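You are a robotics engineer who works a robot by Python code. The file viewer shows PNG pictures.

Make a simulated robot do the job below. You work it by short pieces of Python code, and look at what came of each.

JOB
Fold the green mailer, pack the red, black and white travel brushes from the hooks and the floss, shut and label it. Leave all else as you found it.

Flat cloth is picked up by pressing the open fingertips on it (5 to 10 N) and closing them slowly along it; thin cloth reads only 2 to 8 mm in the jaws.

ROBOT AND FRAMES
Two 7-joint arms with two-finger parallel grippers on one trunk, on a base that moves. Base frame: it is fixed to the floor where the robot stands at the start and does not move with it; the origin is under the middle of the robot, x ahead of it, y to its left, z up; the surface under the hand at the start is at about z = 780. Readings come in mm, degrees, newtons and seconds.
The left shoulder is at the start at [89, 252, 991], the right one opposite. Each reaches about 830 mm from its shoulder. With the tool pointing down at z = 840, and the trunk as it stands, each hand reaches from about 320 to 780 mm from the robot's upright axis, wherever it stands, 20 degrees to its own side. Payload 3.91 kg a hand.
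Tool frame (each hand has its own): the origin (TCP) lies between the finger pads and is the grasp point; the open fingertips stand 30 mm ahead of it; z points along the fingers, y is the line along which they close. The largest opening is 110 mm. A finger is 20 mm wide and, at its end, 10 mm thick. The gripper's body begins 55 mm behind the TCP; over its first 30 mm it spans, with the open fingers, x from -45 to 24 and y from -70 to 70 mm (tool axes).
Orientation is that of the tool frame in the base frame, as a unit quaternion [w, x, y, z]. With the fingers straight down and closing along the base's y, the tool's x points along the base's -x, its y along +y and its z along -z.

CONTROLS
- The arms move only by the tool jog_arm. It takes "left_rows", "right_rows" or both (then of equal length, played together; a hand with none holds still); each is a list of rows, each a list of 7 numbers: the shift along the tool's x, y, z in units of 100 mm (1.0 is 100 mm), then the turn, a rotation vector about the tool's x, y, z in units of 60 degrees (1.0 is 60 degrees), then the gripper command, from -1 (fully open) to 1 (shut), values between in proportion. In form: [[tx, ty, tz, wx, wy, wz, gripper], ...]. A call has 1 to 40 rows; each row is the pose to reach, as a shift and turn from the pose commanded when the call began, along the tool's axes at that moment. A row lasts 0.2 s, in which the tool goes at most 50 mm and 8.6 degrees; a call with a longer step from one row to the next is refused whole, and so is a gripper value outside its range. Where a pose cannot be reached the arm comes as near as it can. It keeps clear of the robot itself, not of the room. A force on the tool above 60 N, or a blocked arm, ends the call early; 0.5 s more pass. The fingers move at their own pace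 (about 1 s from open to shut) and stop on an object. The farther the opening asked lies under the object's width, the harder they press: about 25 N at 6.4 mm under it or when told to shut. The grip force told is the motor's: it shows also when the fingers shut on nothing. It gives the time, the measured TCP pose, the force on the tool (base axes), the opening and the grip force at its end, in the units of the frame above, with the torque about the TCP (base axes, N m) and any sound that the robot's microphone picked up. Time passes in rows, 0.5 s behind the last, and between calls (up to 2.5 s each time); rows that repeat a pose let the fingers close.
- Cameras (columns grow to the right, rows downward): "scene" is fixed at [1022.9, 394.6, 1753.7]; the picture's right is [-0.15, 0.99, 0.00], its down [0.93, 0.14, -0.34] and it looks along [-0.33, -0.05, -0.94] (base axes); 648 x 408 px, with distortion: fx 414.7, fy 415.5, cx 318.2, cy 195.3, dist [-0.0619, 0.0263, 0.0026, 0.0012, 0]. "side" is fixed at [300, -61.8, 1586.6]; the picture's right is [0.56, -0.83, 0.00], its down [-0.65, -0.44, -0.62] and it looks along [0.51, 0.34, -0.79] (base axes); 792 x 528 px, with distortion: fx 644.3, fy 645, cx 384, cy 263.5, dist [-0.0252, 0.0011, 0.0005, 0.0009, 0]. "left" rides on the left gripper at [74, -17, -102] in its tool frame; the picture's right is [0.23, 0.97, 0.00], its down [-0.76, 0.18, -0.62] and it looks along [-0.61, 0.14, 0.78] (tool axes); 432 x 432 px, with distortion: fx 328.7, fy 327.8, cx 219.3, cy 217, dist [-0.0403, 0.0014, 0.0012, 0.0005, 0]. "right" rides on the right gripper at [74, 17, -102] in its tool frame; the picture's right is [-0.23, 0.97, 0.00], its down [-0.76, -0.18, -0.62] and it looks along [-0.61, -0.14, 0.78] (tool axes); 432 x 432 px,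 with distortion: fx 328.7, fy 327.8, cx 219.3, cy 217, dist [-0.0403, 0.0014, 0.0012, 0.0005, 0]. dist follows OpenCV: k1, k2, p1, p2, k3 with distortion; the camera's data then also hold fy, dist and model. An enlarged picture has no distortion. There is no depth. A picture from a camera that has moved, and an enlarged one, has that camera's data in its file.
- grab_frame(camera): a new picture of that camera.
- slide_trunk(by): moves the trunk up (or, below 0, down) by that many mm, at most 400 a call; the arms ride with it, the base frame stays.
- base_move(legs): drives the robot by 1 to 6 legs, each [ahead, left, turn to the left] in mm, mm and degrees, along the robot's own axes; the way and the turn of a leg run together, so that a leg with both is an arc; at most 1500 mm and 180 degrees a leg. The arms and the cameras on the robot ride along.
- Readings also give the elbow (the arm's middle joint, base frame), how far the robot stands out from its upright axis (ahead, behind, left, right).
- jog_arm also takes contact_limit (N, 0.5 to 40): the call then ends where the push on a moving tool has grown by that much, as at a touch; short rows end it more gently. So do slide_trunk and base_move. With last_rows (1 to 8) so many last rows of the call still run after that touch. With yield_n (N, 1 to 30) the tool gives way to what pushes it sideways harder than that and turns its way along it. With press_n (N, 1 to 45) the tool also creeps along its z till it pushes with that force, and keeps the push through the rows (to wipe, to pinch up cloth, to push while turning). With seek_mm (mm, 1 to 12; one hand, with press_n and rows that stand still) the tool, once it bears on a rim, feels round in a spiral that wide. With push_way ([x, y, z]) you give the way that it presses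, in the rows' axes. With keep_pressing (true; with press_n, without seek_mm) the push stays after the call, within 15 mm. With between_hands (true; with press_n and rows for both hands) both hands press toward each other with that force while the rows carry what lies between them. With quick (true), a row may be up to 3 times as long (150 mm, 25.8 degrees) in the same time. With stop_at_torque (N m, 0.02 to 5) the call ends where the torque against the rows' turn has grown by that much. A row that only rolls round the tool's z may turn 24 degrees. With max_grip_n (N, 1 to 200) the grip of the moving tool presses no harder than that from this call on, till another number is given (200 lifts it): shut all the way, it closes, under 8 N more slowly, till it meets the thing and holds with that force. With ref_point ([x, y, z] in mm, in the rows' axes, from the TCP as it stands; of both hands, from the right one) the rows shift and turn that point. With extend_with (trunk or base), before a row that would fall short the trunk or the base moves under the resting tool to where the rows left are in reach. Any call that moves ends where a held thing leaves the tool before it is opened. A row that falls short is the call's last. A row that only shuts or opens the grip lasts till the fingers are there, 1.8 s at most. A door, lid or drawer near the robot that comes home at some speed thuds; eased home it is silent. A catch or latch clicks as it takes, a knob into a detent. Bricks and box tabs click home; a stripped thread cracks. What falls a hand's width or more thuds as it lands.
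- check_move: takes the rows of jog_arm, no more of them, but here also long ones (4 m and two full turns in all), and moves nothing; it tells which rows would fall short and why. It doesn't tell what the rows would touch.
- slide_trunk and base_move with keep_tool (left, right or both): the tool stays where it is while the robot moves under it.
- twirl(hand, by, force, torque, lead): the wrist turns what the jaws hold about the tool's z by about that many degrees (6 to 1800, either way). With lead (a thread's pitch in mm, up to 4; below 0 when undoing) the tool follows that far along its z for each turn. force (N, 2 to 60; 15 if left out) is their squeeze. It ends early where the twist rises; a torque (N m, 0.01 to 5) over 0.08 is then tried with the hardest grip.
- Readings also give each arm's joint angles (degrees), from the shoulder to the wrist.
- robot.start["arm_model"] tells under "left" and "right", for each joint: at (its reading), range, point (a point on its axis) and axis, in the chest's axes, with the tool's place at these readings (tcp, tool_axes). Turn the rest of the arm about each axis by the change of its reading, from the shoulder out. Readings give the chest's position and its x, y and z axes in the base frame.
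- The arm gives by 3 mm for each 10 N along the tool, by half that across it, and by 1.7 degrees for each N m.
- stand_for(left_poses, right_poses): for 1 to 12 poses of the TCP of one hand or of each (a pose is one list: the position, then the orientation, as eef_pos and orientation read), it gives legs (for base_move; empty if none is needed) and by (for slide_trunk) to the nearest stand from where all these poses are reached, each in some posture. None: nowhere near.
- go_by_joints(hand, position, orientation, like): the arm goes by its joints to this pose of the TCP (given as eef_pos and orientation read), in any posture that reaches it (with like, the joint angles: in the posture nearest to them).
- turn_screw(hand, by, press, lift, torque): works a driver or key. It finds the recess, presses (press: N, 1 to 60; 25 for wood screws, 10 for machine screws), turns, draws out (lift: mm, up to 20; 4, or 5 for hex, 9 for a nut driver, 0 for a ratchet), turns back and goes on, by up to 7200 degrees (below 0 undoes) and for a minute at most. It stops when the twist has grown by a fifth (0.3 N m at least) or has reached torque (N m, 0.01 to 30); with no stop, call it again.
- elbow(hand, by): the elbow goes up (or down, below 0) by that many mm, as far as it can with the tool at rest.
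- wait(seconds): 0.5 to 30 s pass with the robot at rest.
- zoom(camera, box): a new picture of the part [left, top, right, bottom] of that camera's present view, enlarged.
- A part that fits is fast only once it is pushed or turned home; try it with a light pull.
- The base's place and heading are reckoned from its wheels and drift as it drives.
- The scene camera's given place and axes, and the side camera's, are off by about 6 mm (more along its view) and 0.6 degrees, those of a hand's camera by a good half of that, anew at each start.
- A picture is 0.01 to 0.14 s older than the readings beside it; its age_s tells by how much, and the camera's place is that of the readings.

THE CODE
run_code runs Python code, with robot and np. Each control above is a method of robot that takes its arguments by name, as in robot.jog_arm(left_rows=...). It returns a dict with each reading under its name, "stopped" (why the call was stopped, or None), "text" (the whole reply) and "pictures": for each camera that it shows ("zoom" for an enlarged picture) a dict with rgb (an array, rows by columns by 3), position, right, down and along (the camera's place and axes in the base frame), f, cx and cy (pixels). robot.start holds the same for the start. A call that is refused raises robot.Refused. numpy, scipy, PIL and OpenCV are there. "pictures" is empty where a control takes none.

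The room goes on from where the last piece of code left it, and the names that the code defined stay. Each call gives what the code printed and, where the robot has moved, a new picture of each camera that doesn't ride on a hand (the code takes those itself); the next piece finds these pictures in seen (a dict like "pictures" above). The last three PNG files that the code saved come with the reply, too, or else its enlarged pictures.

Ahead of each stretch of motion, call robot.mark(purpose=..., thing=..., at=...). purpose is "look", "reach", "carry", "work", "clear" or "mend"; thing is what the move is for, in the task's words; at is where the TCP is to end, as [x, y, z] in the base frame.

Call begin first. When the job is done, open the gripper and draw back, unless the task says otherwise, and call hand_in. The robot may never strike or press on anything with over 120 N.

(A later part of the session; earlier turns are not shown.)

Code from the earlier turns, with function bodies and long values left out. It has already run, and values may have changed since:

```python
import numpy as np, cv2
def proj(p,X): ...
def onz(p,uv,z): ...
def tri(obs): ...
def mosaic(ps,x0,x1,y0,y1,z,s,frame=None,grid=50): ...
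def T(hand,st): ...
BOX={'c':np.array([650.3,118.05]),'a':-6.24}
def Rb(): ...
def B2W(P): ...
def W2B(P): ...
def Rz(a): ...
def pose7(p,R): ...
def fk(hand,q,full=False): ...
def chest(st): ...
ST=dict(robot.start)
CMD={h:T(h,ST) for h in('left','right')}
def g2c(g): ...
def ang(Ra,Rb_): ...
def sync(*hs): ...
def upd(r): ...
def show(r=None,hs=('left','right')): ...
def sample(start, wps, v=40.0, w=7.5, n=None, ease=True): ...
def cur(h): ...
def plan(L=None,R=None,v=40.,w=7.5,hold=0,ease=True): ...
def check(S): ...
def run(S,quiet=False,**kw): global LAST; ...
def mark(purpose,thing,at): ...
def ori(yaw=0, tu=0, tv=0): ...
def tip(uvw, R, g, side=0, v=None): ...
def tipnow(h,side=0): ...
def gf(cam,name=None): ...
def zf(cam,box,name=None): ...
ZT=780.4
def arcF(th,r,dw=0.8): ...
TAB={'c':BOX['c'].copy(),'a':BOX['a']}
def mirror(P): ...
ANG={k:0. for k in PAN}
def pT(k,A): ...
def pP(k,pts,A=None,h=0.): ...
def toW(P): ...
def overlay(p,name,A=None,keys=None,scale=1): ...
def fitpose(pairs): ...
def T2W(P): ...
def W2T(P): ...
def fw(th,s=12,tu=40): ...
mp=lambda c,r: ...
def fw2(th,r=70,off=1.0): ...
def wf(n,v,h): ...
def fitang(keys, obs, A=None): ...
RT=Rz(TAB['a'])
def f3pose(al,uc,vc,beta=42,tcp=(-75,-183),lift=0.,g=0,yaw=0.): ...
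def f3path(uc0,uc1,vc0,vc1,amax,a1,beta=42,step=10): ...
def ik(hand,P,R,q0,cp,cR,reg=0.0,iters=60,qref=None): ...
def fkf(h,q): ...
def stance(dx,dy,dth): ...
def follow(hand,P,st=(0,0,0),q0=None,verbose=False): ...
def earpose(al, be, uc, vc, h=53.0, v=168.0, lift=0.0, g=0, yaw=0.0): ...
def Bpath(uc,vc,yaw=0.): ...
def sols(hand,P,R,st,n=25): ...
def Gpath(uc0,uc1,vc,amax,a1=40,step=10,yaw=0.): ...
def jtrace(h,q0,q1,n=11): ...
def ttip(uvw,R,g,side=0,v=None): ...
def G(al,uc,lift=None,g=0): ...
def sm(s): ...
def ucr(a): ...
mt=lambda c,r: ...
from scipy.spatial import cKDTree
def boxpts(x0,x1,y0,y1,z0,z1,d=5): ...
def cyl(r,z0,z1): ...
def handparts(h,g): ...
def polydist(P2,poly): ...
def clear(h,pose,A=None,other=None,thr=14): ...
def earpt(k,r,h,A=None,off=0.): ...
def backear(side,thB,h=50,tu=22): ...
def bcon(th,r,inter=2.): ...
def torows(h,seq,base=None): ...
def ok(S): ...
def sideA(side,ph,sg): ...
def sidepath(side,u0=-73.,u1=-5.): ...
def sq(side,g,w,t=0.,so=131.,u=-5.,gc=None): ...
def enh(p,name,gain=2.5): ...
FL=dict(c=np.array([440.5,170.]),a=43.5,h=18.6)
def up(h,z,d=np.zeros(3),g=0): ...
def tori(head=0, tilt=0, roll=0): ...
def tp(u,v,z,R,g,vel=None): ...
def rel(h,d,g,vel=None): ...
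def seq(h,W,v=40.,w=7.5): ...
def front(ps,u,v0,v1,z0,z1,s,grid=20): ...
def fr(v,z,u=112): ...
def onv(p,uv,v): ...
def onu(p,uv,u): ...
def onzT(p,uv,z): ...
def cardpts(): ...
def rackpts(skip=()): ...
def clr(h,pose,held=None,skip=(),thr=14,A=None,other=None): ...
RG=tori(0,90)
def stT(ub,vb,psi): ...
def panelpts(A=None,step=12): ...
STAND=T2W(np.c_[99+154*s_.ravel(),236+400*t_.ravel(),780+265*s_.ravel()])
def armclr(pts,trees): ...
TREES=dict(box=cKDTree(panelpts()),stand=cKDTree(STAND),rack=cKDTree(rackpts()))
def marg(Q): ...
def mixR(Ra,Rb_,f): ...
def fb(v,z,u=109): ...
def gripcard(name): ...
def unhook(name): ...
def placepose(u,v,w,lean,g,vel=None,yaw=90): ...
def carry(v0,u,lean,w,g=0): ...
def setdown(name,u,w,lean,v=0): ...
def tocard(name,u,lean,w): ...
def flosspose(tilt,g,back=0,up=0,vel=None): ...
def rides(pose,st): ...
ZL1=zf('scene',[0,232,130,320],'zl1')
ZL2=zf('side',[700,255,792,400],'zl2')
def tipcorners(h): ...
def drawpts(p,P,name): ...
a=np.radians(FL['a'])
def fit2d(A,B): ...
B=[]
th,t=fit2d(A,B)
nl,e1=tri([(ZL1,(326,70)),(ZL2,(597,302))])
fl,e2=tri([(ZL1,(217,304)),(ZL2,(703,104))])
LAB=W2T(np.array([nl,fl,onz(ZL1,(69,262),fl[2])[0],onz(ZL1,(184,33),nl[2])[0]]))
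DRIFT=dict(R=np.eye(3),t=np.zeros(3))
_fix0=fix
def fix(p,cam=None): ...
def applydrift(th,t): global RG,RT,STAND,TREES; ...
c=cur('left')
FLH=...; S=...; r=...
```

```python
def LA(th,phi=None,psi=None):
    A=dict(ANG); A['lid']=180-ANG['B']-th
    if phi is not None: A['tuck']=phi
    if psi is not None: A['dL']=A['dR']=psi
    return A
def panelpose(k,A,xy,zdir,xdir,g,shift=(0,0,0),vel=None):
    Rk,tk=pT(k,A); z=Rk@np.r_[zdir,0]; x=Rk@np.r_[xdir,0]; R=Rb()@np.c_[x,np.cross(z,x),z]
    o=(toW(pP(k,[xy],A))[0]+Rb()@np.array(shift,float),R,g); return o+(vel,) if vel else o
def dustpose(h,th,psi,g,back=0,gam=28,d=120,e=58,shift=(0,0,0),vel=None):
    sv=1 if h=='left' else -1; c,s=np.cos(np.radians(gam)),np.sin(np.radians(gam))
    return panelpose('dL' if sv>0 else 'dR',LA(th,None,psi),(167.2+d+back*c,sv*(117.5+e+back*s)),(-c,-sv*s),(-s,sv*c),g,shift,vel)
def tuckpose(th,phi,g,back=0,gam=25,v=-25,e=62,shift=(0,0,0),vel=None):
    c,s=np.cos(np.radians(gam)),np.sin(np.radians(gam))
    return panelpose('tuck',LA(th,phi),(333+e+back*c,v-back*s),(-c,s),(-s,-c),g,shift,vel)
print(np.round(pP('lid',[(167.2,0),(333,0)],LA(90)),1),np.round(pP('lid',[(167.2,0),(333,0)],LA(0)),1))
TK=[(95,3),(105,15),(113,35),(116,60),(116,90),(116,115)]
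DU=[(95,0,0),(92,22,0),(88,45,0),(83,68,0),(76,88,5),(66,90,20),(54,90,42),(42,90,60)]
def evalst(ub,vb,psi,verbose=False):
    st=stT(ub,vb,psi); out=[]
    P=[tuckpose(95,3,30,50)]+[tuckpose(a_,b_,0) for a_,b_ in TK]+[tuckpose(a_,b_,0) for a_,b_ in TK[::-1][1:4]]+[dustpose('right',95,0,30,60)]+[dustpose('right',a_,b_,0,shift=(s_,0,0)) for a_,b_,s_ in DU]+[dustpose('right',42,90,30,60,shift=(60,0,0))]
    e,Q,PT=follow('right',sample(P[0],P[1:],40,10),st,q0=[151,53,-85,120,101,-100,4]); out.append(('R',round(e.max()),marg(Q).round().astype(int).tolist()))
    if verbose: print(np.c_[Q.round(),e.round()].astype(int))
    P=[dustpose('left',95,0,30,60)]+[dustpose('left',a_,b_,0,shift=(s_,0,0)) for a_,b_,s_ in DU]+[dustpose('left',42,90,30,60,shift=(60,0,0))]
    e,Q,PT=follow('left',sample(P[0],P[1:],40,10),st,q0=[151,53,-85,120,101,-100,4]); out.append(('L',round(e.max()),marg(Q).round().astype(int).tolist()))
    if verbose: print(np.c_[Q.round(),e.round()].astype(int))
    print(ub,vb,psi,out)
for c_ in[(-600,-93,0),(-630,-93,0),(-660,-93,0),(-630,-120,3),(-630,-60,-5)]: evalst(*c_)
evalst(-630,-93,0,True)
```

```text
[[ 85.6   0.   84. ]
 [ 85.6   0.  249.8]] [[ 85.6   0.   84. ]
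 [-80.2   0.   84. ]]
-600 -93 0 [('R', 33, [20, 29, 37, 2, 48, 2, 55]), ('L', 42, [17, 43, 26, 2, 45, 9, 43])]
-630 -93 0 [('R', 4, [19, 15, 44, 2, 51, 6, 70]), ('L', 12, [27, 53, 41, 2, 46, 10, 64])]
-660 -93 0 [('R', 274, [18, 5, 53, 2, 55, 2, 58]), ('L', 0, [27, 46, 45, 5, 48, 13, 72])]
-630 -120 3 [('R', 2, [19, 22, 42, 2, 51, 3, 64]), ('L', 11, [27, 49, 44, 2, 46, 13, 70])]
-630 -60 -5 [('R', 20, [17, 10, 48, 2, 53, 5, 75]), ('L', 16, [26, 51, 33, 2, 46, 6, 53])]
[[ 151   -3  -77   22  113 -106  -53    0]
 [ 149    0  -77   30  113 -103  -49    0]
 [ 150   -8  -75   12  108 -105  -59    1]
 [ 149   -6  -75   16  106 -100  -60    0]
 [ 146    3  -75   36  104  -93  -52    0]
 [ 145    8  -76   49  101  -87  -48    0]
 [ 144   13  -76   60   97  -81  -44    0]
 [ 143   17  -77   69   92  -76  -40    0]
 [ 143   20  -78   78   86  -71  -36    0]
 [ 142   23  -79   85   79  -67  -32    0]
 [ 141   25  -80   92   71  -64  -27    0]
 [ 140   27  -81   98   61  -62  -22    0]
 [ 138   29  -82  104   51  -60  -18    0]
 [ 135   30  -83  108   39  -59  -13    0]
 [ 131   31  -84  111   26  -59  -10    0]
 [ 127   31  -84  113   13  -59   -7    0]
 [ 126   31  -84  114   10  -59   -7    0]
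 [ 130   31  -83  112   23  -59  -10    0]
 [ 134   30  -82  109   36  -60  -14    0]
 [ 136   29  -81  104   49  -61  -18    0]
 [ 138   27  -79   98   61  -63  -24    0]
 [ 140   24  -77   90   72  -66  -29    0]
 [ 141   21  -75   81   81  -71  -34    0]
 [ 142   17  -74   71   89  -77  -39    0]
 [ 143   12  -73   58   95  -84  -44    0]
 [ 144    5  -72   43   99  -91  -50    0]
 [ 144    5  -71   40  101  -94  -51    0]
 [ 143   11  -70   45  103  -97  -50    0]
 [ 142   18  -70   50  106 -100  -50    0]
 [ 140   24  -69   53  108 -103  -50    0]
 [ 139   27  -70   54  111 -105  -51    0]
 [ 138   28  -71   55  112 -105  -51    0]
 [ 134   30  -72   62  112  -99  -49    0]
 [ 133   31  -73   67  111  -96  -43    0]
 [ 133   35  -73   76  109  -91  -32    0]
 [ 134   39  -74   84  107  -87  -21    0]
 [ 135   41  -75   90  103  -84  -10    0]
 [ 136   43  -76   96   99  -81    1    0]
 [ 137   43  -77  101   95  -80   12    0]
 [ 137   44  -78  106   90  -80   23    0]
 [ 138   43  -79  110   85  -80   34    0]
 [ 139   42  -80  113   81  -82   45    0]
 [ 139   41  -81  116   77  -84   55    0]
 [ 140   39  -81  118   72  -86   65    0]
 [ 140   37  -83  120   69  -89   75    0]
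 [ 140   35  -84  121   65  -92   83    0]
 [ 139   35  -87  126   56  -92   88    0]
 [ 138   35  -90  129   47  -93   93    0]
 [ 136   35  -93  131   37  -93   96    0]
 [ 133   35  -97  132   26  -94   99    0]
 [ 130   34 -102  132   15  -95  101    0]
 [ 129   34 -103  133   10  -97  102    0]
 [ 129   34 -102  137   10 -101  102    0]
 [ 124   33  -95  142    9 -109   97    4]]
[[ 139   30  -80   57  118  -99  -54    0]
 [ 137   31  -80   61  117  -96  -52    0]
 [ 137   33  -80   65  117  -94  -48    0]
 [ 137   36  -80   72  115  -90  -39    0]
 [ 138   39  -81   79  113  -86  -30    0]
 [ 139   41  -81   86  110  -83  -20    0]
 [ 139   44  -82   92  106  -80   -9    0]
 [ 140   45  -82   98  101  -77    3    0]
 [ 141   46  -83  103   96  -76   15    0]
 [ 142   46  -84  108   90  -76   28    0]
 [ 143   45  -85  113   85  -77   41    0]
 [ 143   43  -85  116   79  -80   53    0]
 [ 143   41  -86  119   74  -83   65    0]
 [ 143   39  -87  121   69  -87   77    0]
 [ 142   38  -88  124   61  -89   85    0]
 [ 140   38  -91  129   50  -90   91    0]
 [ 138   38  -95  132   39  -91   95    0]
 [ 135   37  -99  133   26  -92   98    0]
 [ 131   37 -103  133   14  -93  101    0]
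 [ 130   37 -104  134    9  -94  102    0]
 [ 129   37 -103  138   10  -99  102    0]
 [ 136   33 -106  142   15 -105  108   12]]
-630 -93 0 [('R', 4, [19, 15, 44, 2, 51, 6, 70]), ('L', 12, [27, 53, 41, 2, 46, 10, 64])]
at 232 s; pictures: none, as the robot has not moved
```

```python
def tuckpose(th,phi,g,back=0,gam=42,v=-62,e=62,shift=(0,0,0),vel=None):
    c,s=np.cos(np.radians(gam)),np.sin(np.radians(gam))
    return panelpose('tuck',LA(th,phi),(333+e+back*c,v-back*s),(-c,s),(-s,-c),g,shift,vel)
DU=[(95,0,0),(92,22,0),(88,45,3),(83,68,10),(76,88,22),(66,90,42),(54,90,66),(42,90,85)]
for c_ in[(-620,-93,0),(-635,-100,0),(-650,-100,0),(-635,-120,3)]: evalst(*c_)
for a_,b_ in TK: print(a_,b_,clr('right',tuckpose(a_,b_,3),A=LA(a_,b_),skip=('white','black','red'),thr=30))
for a_,b_,s_ in DU:
    for h in('left','right'): print(a_,b_,h,clr(h,dustpose(h,a_,b_,3),A=LA(a_,45,b_),skip=('white','black','red'),thr=22))
def flossin(u,v,w,lean,g,vel=None):
    R=ori(0,tu=lean); o=(B2W([u,v,w+ZT])-R@FLH.mean(0),R,g); return o+(vel,) if vel else o
for lean,w in[(24,34),(28,36),(30,40)]: print(lean,clr('left',flossin(46,0,w,lean,66),FLH,thr=25))
```

```text
-620 -93 0 [('R', 14, [27, 39, 45, 2, 42, 2, 71]), ('L', 22, [27, 52, 35, 2, 46, 10, 57])]
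-635 -100 0 [('R', 0, [26, 34, 45, 3, 43, 7, 70]), ('L', 11, [27, 53, 43, 2, 46, 12, 68])]
-650 -100 0 [('R', 0, [25, 29, 46, 5, 43, 10, 72]), ('L', 0, [27, 49, 47, 3, 47, 13, 74])]
-635 -120 3 [('R', 0, [27, 38, 44, 2, 43, 3, 67]), ('L', 5, [27, 48, 47, 2, 47, 13, 75])]
95 3 ['body-tuck:18', 'f+-tuck:0', 'f--tuck:0']
105 15 ['body-tuck:18', 'f+-tuck:0', 'f--tuck:0']
113 35 ['body-tuck:18', 'f+-tuck:0', 'f--tuck:0']
116 60 ['body-tuck:18', 'f+-tuck:0', 'f--tuck:0']
116 90 ['body-tuck:18', 'f+-tuck:0', 'f--tuck:0']
116 115 ['body-tuck:18', 'f+-lid:24', 'f+-tuck:0', 'f--lid:30', 'f--tuck:0']
95 0 left ['f+-dL:0', 'f--dL:0']
95 0 right ['f+-dR:0', 'f--dR:0']
92 22 left ['f+-dL:0', 'f--dL:0']
92 22 right ['f+-dR:0', 'f--dR:0']
88 45 left ['f+-dL:0', 'f--dL:0']
88 45 right ['f+-dR:0', 'f--dR:0']
83 68 left ['body-tuck:14', 'f+-dL:0', 'f--dL:0']
83 68 right ['body-tuck:14', 'f+-dR:0', 'f--dR:0']
76 88 left ['body-tuck:6', 'f+-dL:0', 'f--dL:0']
76 88 right ['body-tuck:6', 'f+-dR:0', 'f--dR:0']
66 90 left ['body-tuck:5', 'f+-dL:0', 'f--dL:0']
66 90 right ['body-tuck:5', 'f+-dR:0', 'f--dR:1']
54 90 left ['body-tuck:5', 'f+-dL:1', 'f--dL:0']
54 90 right ['body-tuck:5', 'f+-dR:0', 'f--dR:0']
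42 90 left ['body-tuck:5', 'f+-dL:1', 'f+-oL:19', 'f+-sL:19', 'f+-iL:19', 'f--dL:0', 'f--sL:20', 'f--iL:20']
42 90 right ['body-tuck:5', 'f+-dR:0', 'f+-sR:20', 'f+-iR:20', 'f--dR:1', 'f--oR:19', 'f--sR:19', 'f--iR:19']
24 ['cam-F:16', 'f+-B:24', 'f--B:24', 'held-base:17', 'held-B:9']
28 ['cam-F:11', 'f+-B:24', 'f--B:24', 'held-base:21', 'held-B:9']
30 ['cam-F:12', 'f+-B:24', 'f--B:24', 'held-B:9']
at 232 s; pictures: none, as the robot has not moved
```

```python
def leg(ub,vb,psi):
    x,y,h=ST['robot x, y, heading']; n=T2W([ub,vb,0]); dth=psi+TAB['a']-h; d=Rz(-(h+dth/2))@np.array([n[0]-x,n[1]-y,0]); k=1 if abs(dth)<1e-3 else np.radians(dth/2)/np.sin(np.radians(dth/2))
    return [float(d[0]*k),float(d[1]*k),float(dth)]
def sweep(st):
    m=[]
    for f in np.linspace(0,1,11):
        s2=tuple(f*np.array(st)); cp_,cR_=stance(*s2)
        for h in('left','right'):
            pts=cp_+fkf(h,np.array(ST[h+'_joint angles']))[2]@cR_.T; a=armclr(pts,TREES); c=clr(h,rides(cur(h),s2),thr=45)
            if c or min(a.values())<45: m.append((round(f,1),h,c,a))
    print('sweep',m); return not m
st=stT(-648,-100,0); lg=leg(-648,-100,0); print(lg)
if sweep(st):
    mark('carry','floss',rides(cur('left'),st)[0])
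    r=robot.base_move(legs=[lg]); upd(r); print(r['stopped'],r['robot x, y, heading'],W2T(np.r_[r['robot x, y, heading'][:2],0]))
    sync(); show(r); print(W2T(CMD['left'][0]),W2T(CMD['right'][0]))
    def zat(cam,X,w=55,name=None):
        p=gf(cam); c=proj(p,np.array([X]))[0]; H,W_=p['rgb'].shape[:2]; hh=w*H/W_
        x0=int(np.clip(c[0]-w,0,W_-2*w)); y0=int(np.clip(c[1]-hh,0,H-2*hh)); return zf(cam,[x0,y0,int(x0+2*w),int(y0+2*hh)],name)
    zs_=zat('scene',CMD['left'][0]); zr_=zat('scene',CMD['right'][0]); zd_=zat('side',CMD['left'][0],90)
    drawpts(zs_,list(tipcorners('left').values()),'zs'); drawpts(zr_,list(tipcorners('right').values()),'zr'); drawpts(zd_,list(tipcorners('left').values()),'zd')
    print(proj(zs_,np.array(list(tipcorners('left').values()))),proj(zr_,np.array(list(tipcorners('right').values()))),proj(zd_,np.array(list(tipcorners('left').values()))))
```

```text
[-209.7430931611836, -78.40524023528124, 19.81276949968408]
sweep []
None [-15.2, 83.9, -6.2] [-655.9 -105.9    0. ]
t 234.5 stopped: None {'stops so far': '1, the hardest at 72 N'}
  left box [ -27.7  379.7 1103.7] err [0. 0. 0.] 0.0 F [-0.  -0.8  0.2] gap 54.4 14.0 q [ 159   59  -84  102   80 -107   65]
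  right box [ -91.1 -238.2  991.3] err [0. 0. 0.] 0.0 F [-0.2 -0.3  0. ] gap 29.6 0.1 q [ 151   53  -85  120  101 -100    4]
[-125.8  286.9 1103.7] [-190.  -330.9  991.3]
[[402.1 270.5]
 [421.9 292.3]
 [242.5 303.5]
 [259.1 326.1]] [[365.6 200.5]
 [394.7 222. ]
 [304.9 230.4]
 [334.1 252.3]] [[350.3 311.2]
 [363.8 233.8]
 [551.9 341.1]
 [565.4 262.9]]
at 235 s; pictures: scene, side, zs.png, zr.png, zd.png
```

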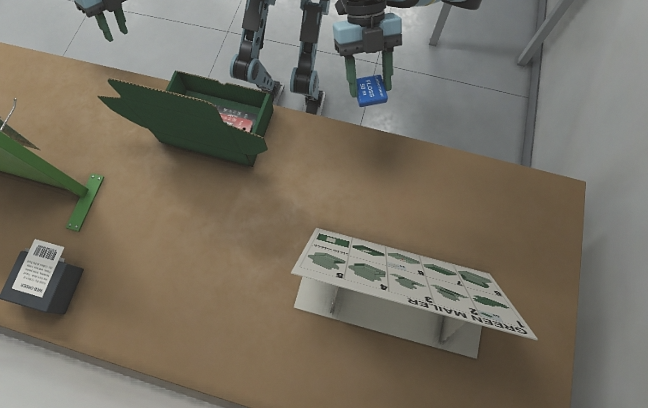

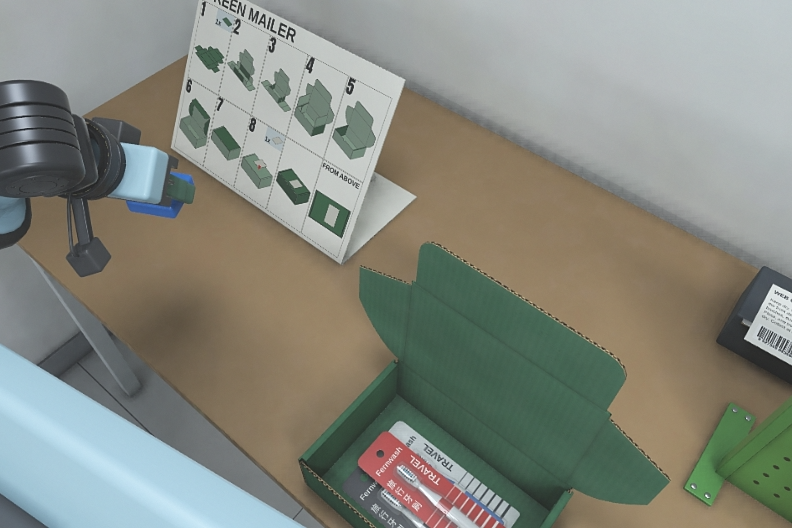

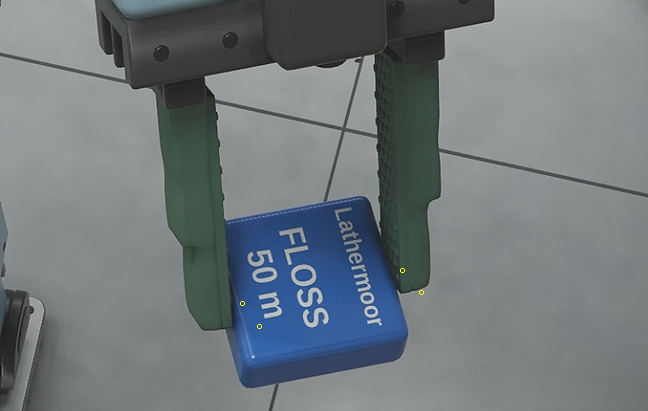

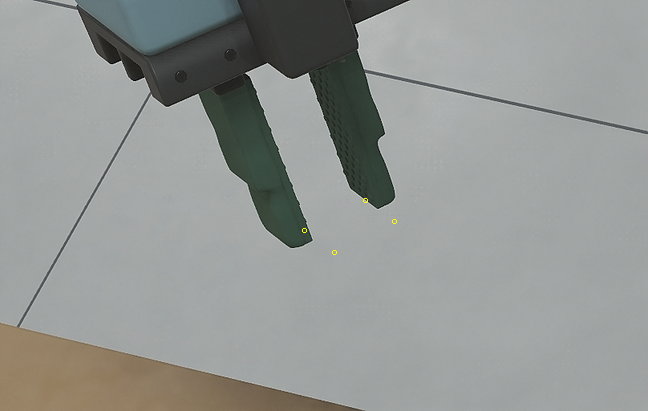

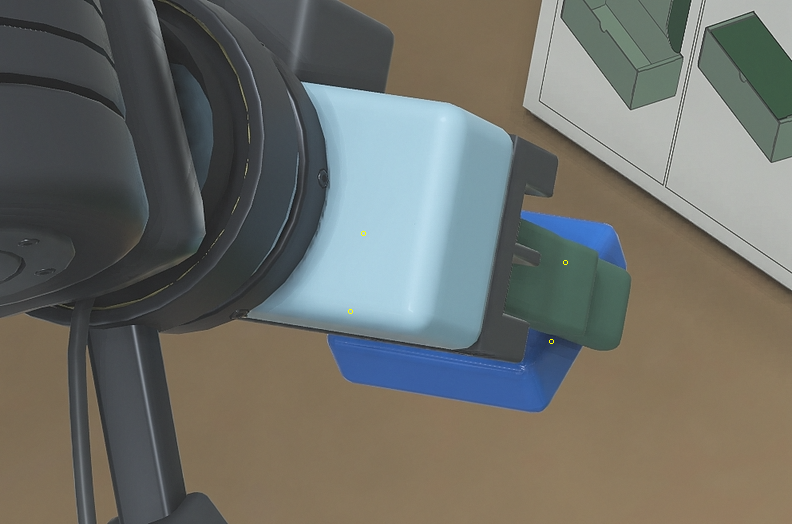

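```python
TL,TR_=tipcorners('left'),tipcorners('right'); A=[];B=[]
for p_,px,X in[(zs_,(230,327),TL[(-1,-1)]),(zs_,(402,293),TL[(1,-1)]),(zr_,(312,241),TR_[(-1,-1)]),(zr_,(378,208),TR_[(1,-1)])]:
    A.append(onz(p_,px,X[2])[0]); B.append(X)
th,t=fit2d(A,B); applydrift(th,t); print(W2T(np.r_[ST['robot x, y, heading'][:2],0]),ST['robot x, y, heading'][2]-TAB['a'])
S=plan(L=[tp(-130,130,1040,tori(12,30),0),flossin(10,45,160,26,0),flossin(38,0,95,25,0,30)],v=42)
print([c for c in [clr('left',s,FLH,other=cur('right'),thr=25) for s in S['left']] if c])
if ok(S):
    mark('carry','floss',flossin(44,0,34,24,0)[0]); r=run(S)
    pl=gf('left','l'); overlay(pl,'o1',keys=['base','B','lid','iL','iR','sL','sR'],scale=2)
    zd_=zat('side',CMD['left'][0],110); drawpts(zd_,list(tipcorners('left').values()),'zd')
```

```text
drift 0.5297922891537706 [2.9 4.4 0. ] res [[1.0, 0.6], [-0.0, 3.3], [0.5, -2.7], [-1.4, -1.2]]
[-657.5 -110.4    0. ] 0.2574382111621496
[['held-B:21', 'held-lid:19']]
13 rows; check: every row is in reach
t 237.6 stopped: None {"left joints allow a turn about the tool's z of": [250.0, -110.0], 'stops so far': '1, the hardest at 72 N'}
  left box [ 29.9  -0.4 901.2] err [-0.  -0.8  0.5] 0.4 F [ 0.  -0.2 -0.7] gap 54.4 13.7 q [138  15 -91  92  77 -86  78]
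at 238 s; pictures: scene, side, l.png, o1.png, zd.png
```

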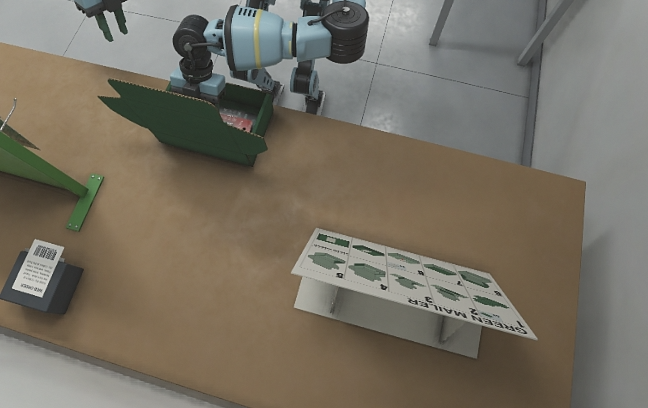

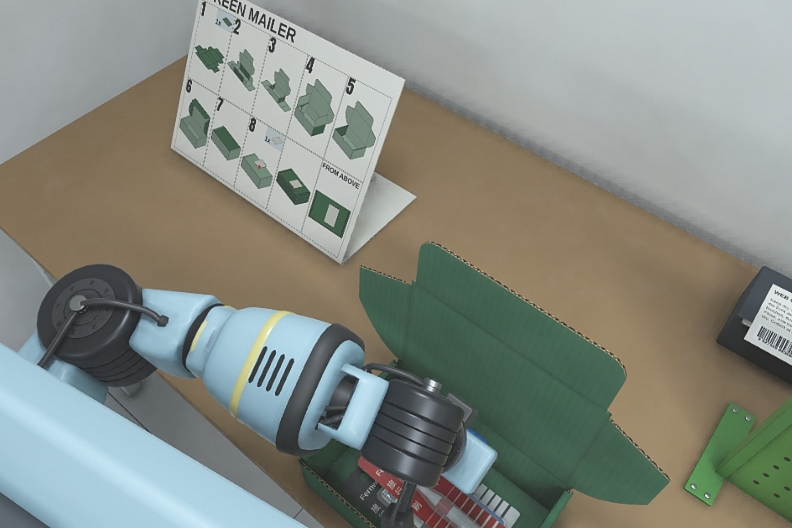

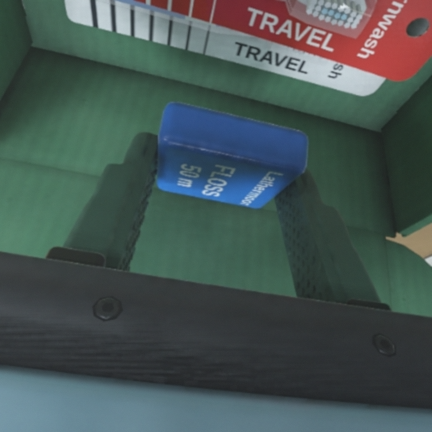

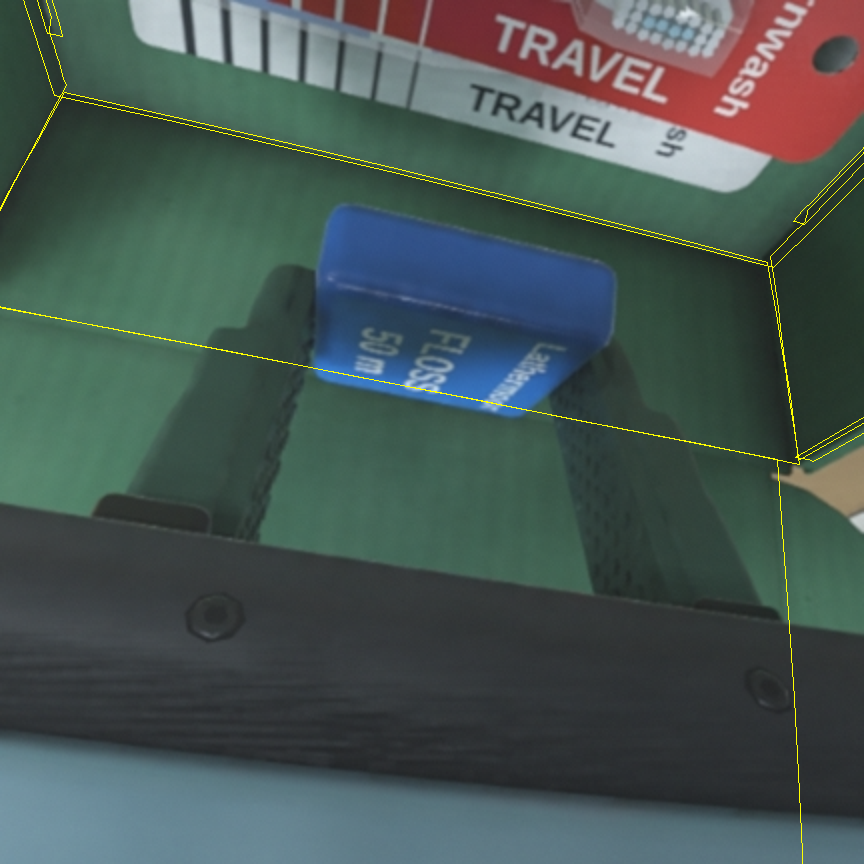

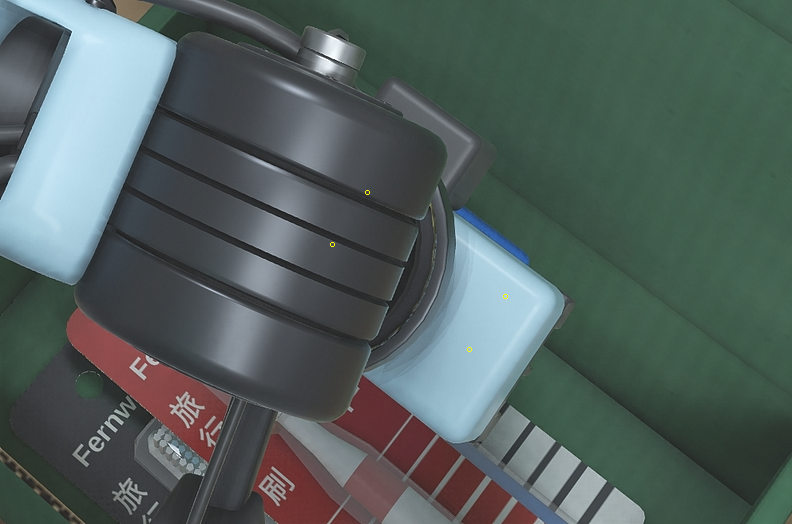

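```python
W=sample(cur('left'),[flossin(46,-8,55,24,0,22),flossin(47,-10,29,24,0,10)],22,7.5)
mark('carry','floss',W[-1][0]); r=run({'left':W})
c=cur('left'); r=run({'left':[(c[0],c[1],68)]}); pl=gf('left','l')
sync('left')
def tdn(p,d): return (p[0]+Rb()@np.array(d,float),)+tuple(p[1:])
Lw=[flossin(38,-5,85,24,68,28),flossin(10,40,160,20,60),(B2W([10,170,1040]),mixR(ori(0,tu=20),dustpose('left',95,0,0)[1],0.6),45),tdn(dustpose('left',95,0,36,100),[-20,0,0]),dustpose('left',95,0,34,78)]
Rw=[(B2W([10,-215,1100]),mixR(CMD['right'][1],tuckpose(95,3,0)[1],0.55),36),tdn(tuckpose(95,3,36,92),[-12,-25,-8]),tuckpose(95,3,34,72)]
S=plan(L=Lw,R=Rw,v=40)
for sl,sr in zip(S['left'],S['right']): print(np.round(W2B(sl[0])),np.round(W2B(sr[0])),clr('left',sl,other=sr,thr=20),clr('right',sr,thr=20,skip=('white','black','red')))
ok(S)
```

```text
t 239.3 stopped: None {"left joints allow a turn about the tool's z of": [250.0, -120.0], 'stops so far': '1, the hardest at 72 N'}
  left box [ 38.9  -9.9 834.8] err [-0.5 -0.3 -0.1] 0.2 F [-0.   0.4 -0.1] gap 54.4 13.7 q [132  12 -95  89  73 -81  78]
t 239.9 stopped: None {"left joints allow a turn about the tool's z of": [250.0, -120.0], 'stops so far': '1, the hardest at 72 N'}
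  left box [ 39.1  -9.8 834.9] err [-0.3 -0.2  0. ] 0.2 F [-0.5 -0.6  0.4] gap 68.5 0.0 q [132  12 -95  89  73 -81  78]
[ 37.  -9. 853.] [ -86. -246. 1002.] [] []
[ 34.  -7. 873.] [ -77. -244. 1013.] [] []
[ 29.  -4. 895.] [ -68. -242. 1024.] [] []
[ 20.   9. 924.] [ -58. -240. 1035.] [] []
[  8.  29. 953.] [ -48. -237. 1047.] [] []
[  3.  47. 972.] [ -37. -233. 1058.] [] []
[  2.  65. 986.] [ -25. -229. 1069.] [] []
[  1.  84. 997.] [ -13. -224. 1081.] [] []
[   1.  104. 1008.] [  -1. -219. 1091.] [] []
[   2.  123. 1017.] [  12. -214. 1102.] [] []
[   4.  140. 1025.] [  26. -207. 1112.] [] []
[   7.  156. 1032.] [  40. -199. 1123.] [] []
[  10.  169. 1039.] [  54. -190. 1132.] [] []
[  16.  181. 1047.] [  66. -179. 1141.] [] []
[  26.  193. 1055.] [  77. -169. 1147.] [] []
[  40.  204. 1062.] [  86. -158. 1151.] [] []
[  54.  213. 1067.] [  93. -148. 1152.] [] []
[  69.  219. 1071.] [  98. -137. 1151.] [] []
[  84.  222. 1072.] [ 101. -124. 1149.] [] []
[ 102.  212. 1053.] [ 104. -110. 1145.] [] ['f--tuck:18']
20 rows; check: right hand would fall short: row 19, 20 (row 19: the arm is stretched; short by 8.0 mm and 0.0 degrees; the last pose is in reach with the trunk moved by 50.0 mm; with extend_with the robot looks for a place from which the rows are in reach)
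at 240 s; pictures: scene, side, l.png
```

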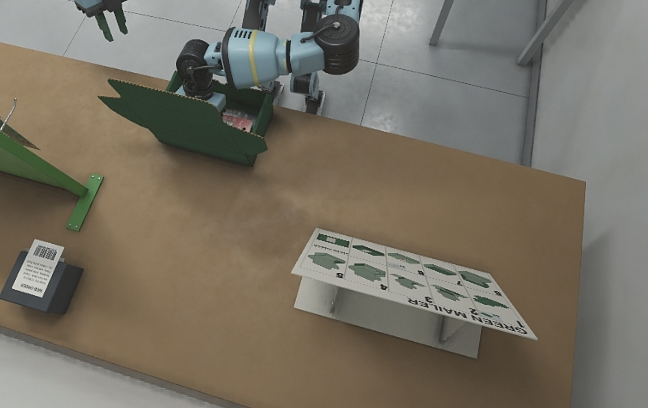

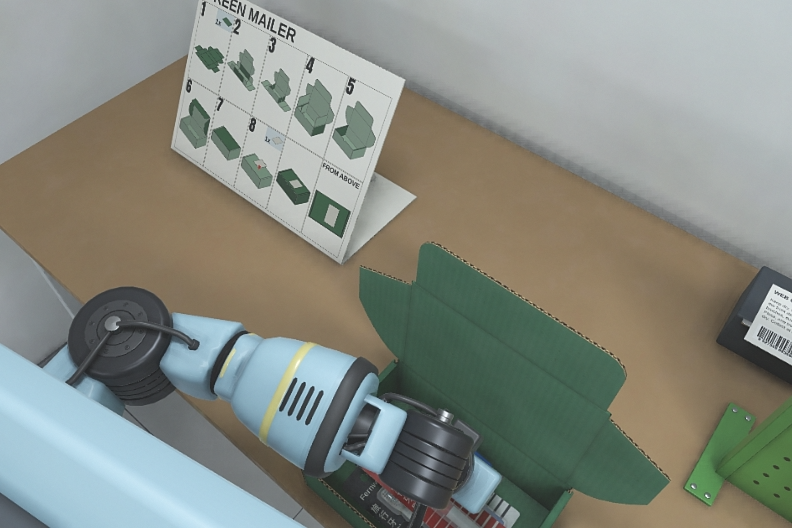

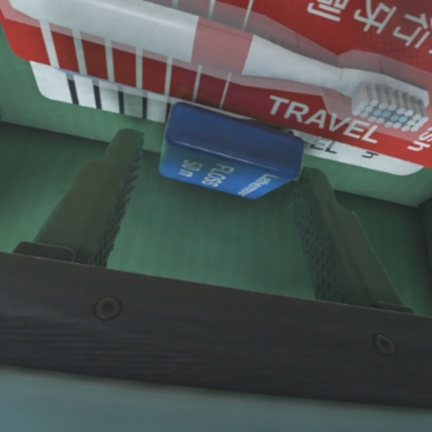

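```python
Rw=[(B2W([5,-222,1070]),mixR(CMD['right'][1],tuckpose(95,3,0)[1],0.5),36),tuckpose(95,3,36,v=-185,e=66,shift=(-25,0,0)),tuckpose(95,3,34,v=-158,e=64)]
S=plan(L=Lw,R=Rw,v=40)
print([c for sl,sr in zip(S['left'],S['right']) for c in(clr('left',sl,other=sr,thr=20),clr('right',sr,thr=20,skip=('white','black','red'))) if c])
if ok(S):
    mark('reach','lid flaps of the green mailer',S['right'][-1][0]); r=run(S)
    pr=gf('right','r'); pl=gf('left','l'); K=['lid','tuck','dL','dR','B','F','sL','sR']
    zs=zf('side',[280,205,690,508],'zs'); overlay(zs,'o1',keys=K); overlay(pr,'o2',keys=K,scale=2); overlay(pl,'o3',keys=K,scale=2)
```

```text
[]
20 rows; check: every row is in reach
t 244.9 stopped: None {"left joints allow a turn about the tool's z of": [100.0, -240.0], "right joints allow a turn about the tool's z of": [240.0, -120.0], 'stops so far': '1, the hardest at 72 N'}
  left box [ 102.1  212.7 1054.2] err [-0.1  0.6  1.7] 0.4 F [0.2 0.8 0. ] gap 34.4 0.0 q [ 142   19  -69   30  105 -112  -66]
  right box [ 101.6 -158.8 1092.4] err [-0.7 -0.8 -1.1] 0.2 F [ 0.8  0.9 -0.1] gap 33.3 0.0 q [142  20 -70  40 120 -99 -55]
at 245 s; pictures: scene, side, o1.png, o2.png, o3.png
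```

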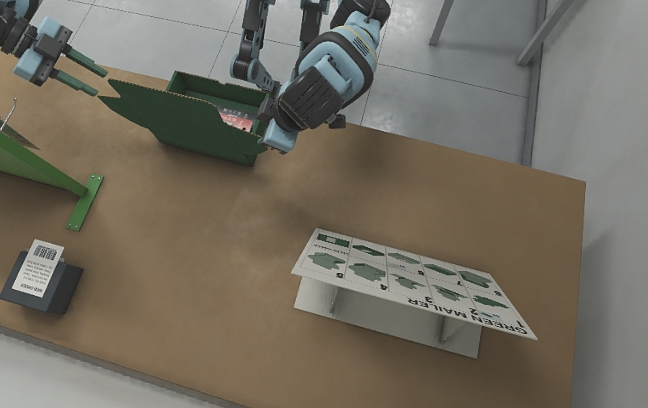

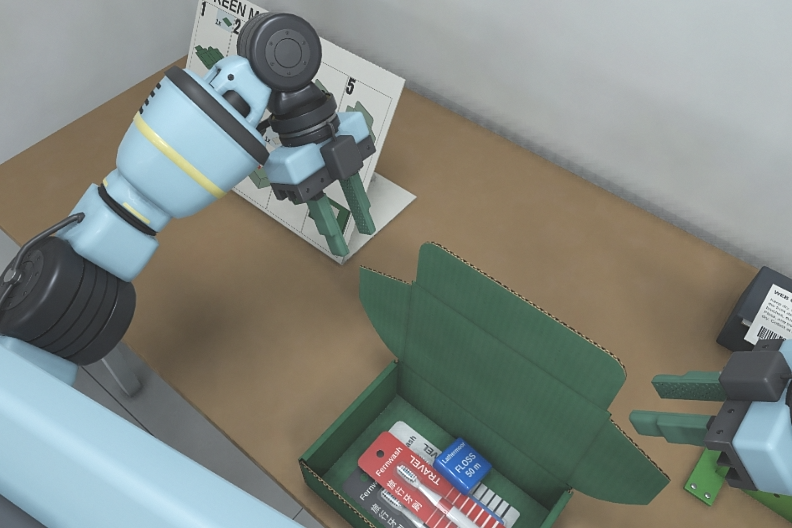

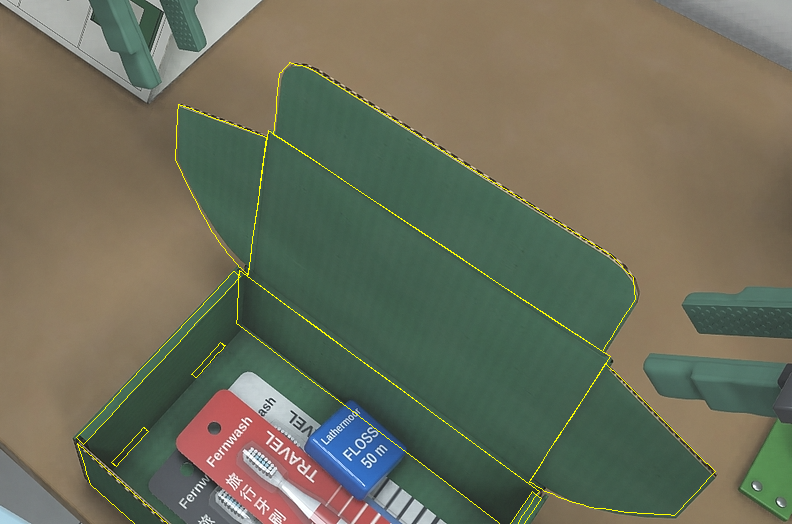

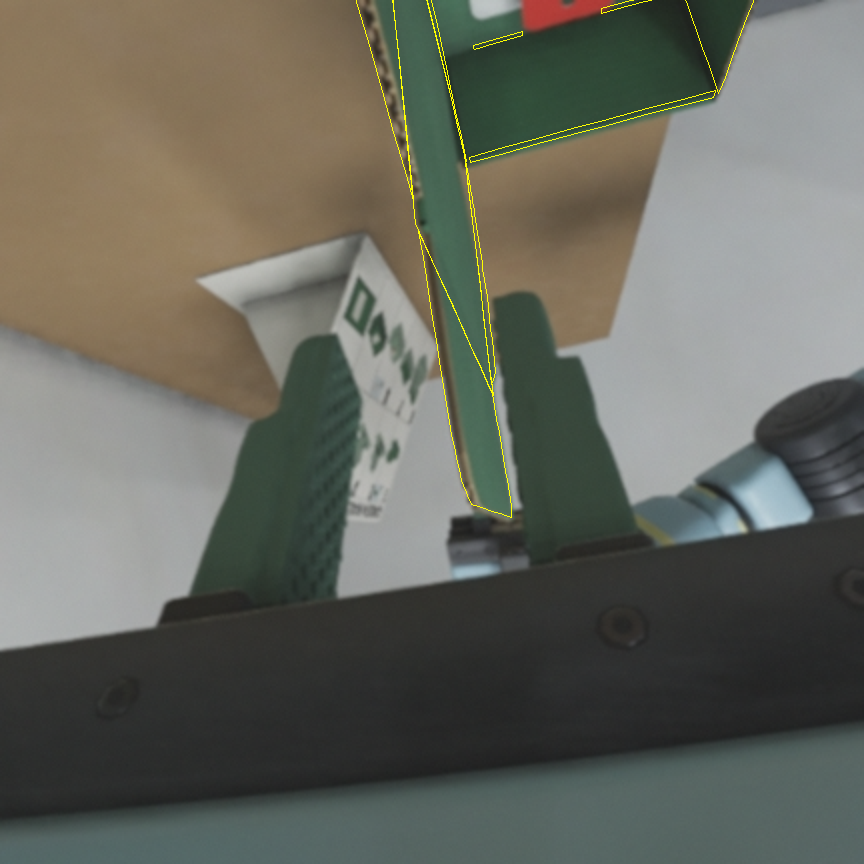

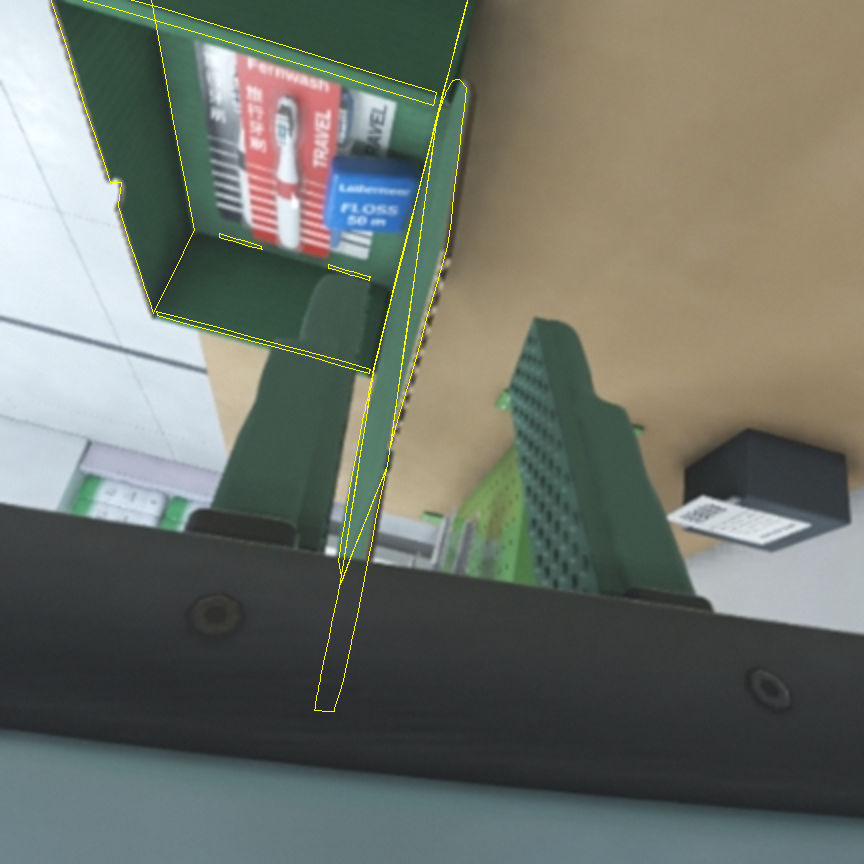

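```python
S=plan(R=[tuckpose(95.3,3,26,v=-100),tuckpose(95.3,3,16,v=-66,vel=22)],v=30)
if ok(S):
    mark('reach','tuck flap of the green mailer',S['right'][-1][0]); r=run(S)
    c=cur('right'); r=run({'right':[(c[0],c[1],0)]},max_grip_n=22)
    TK=[(103,7,-0.5),(110,19,-1),(114,36,-1.5),(116,56,-1.5),(116,78,-1.5)]
    S=plan(R=[tuckpose(a_,b_,0,v=-66,shift=(s_,0,s_*0.7)) for a_,b_,s_ in TK],v=22,w=7)
    if ST['right_finger_gap']<5 and ok(S):
        mark('work','tuck flap of the green mailer',S['right'][-1][0]); r=run(S); print(ST['right_torque'])
        pl=gf('left','l'); zs=zf('side',[280,205,690,508],'zs'); overlay(zs,'o1',A=LA(116,78),keys=K); overlay(pl,'o3',A=LA(116,78),keys=K,scale=2)
```

```text
4 rows; check: every row is in reach
t 246.2 stopped: None {"right joints allow a turn about the tool's z of": [230.0, -120.0], 'stops so far': '1, the hardest at 72 N'}
  right box [ 103.1  -65.3 1091.7] err [-0.4  0.7  0.3] 0.3 F [0.1 1.1 0.5] gap 15.7 0.0 q [144   9 -73  34 122 -95 -52]
t 247.0 stopped: None {"right joints allow a turn about the tool's z of": [230.0, -120.0], 'stops so far': '1, the hardest at 72 N'}
  right box [ 102.7  -65.2 1091.8] err [-0.8  0.8  0.4] 0.2 F [ 0.2 -1.2 -0.1] gap 2.5 24.7 q [144  10 -73  35 121 -94 -52]
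11 rows; check: right hand would fall short: row 1, 2, 3 (row 1: the arm is stretched; short by 4.0 mm and 1.0 degrees; another posture of the arm reaches the last pose; with extend_with the robot looks for a place from which the rows are in reach)
at 247 s; pictures: scene, side
```

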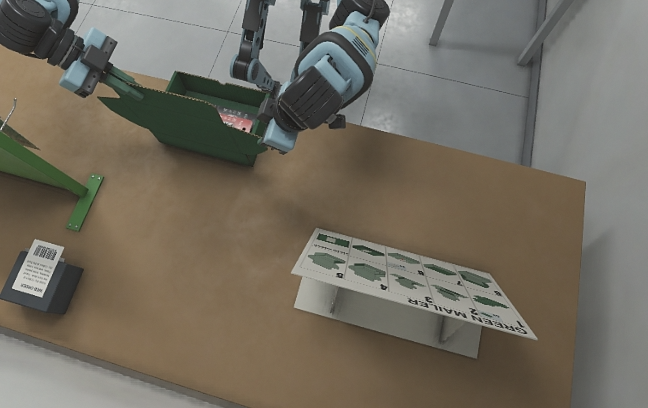

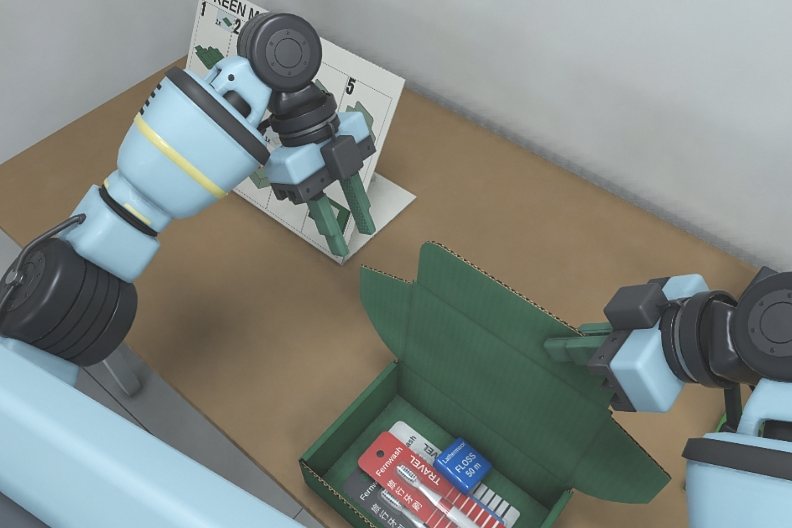

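```python
TK=[(100,11,-0.5),(105,23,-1),(110,37,-1.5),(114.5,56,-1.5),(116,78,-1.5)]
S=plan(R=[tuckpose(a_,b_,0,v=-66,shift=(s_,0,s_*0.7)) for a_,b_,s_ in TK],v=22,w=7)
if ok(S):
    mark('work','tuck flap of the green mailer',S['right'][-1][0]); r=run(S); print(ST['right_torque'])
    pl=gf('left','l'); zs=zf('side',[280,205,690,508],'zs'); overlay(zs,'o1',A=LA(116,78),keys=K); overlay(pl,'o3',A=LA(116,78),keys=K,scale=2)
```

```text
9 rows; check: every row is in reach
t 249.2 stopped: None {"right joints allow a turn about the tool's z of": [220.0, -120.0], 'stops so far': '1, the hardest at 72 N'}
  right box [ 107.3  -66.4 1055.6] err [-0.6 -0.4  5.1] 0.9 F [1.4 1.8 7.4] gap 2.4 24.6 q [136  34 -78  91  84 -44 -48]
[-0.01, -0.16, -0.01]
at 249 s; pictures: scene, side, zs.png, o1.png, o3.png
```

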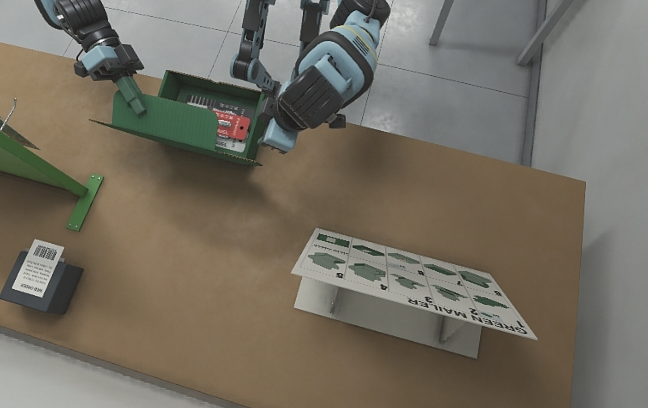

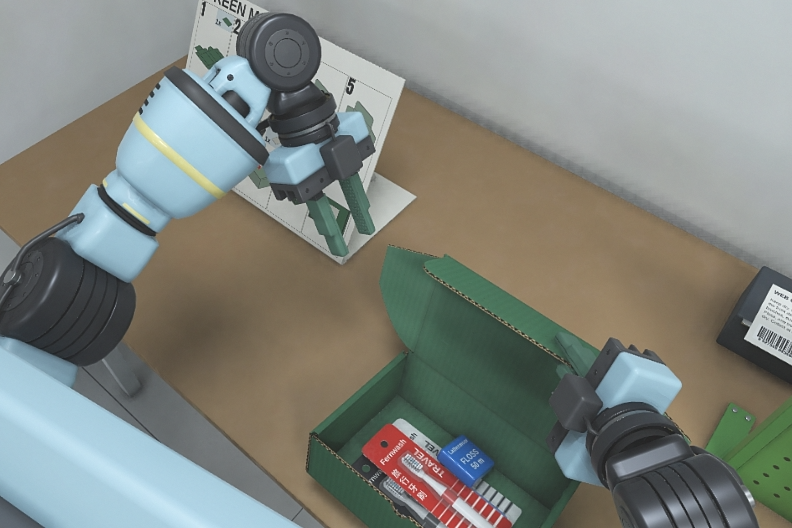

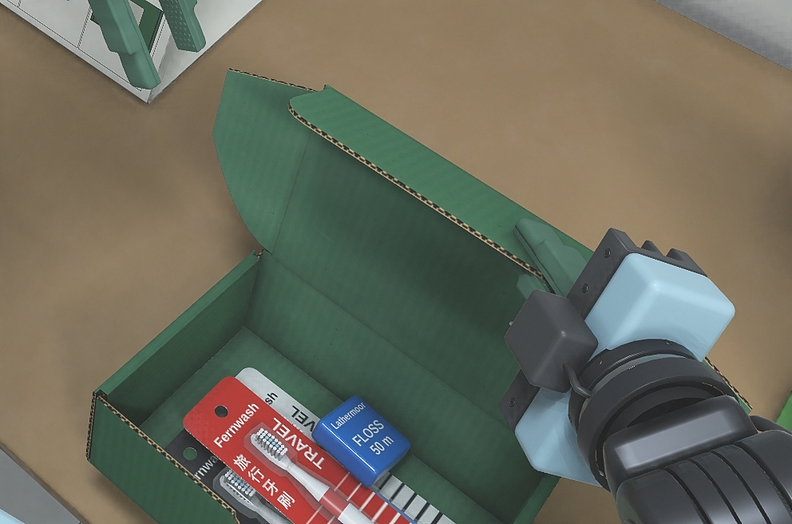

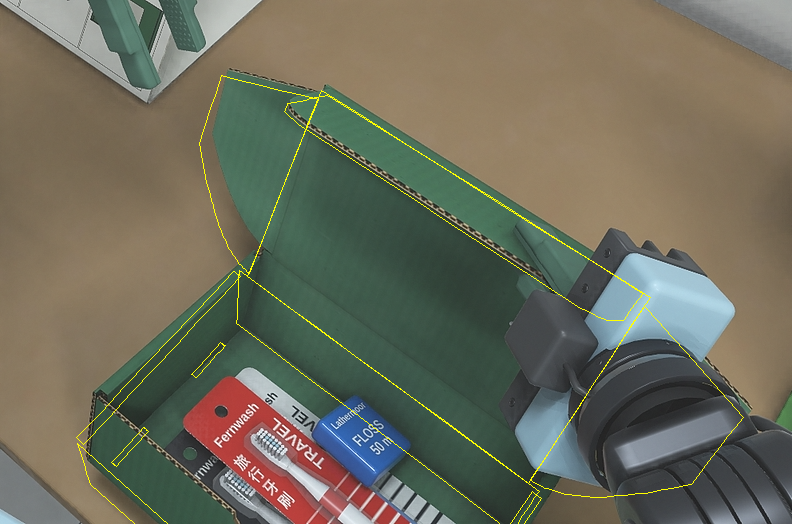

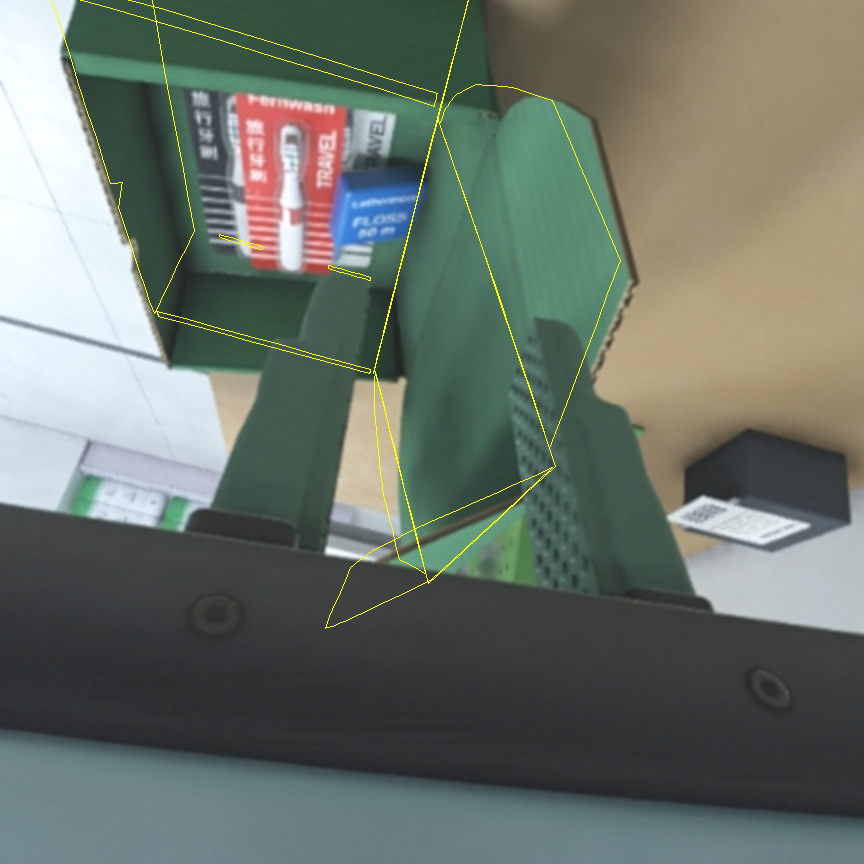

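```python
S=plan(R=[tuckpose(116.5,79,0,v=-66,shift=(-1.5,0,-5),vel=2.5),tuckpose(117,84,0,v=-66,shift=(-1.5,0,-7.5),vel=3)],v=22,w=7)
if ok(S):
    mark('work','tuck flap of the green mailer',S['right'][-1][0]); r=run(S); print(ST['right_torque'])
    pl=gf('left','l'); zs=zf('side',[280,205,690,508],'zs'); overlay(zs,'o1',A=LA(117,84),keys=K); overlay(pl,'o3',A=LA(117,84),keys=K,scale=2)
```

```text
6 rows; check: every row is in reach
t 250.8 stopped: None {"right joints allow a turn about the tool's z of": [260.0, -130.0], 'stops so far': '1, the hardest at 72 N'}
  right box [ 107.3  -66.6 1046.5] err [-0.2 -0.6  8.1] 2.0 F [ 3.8  2.8 12.9] gap 2.6 25.3 q [134  36 -79  95  76 -40 -45]
[0.07, -0.64, -0.06]
at 251 s; pictures: scene, side, zs.png, o1.png, o3.png
```

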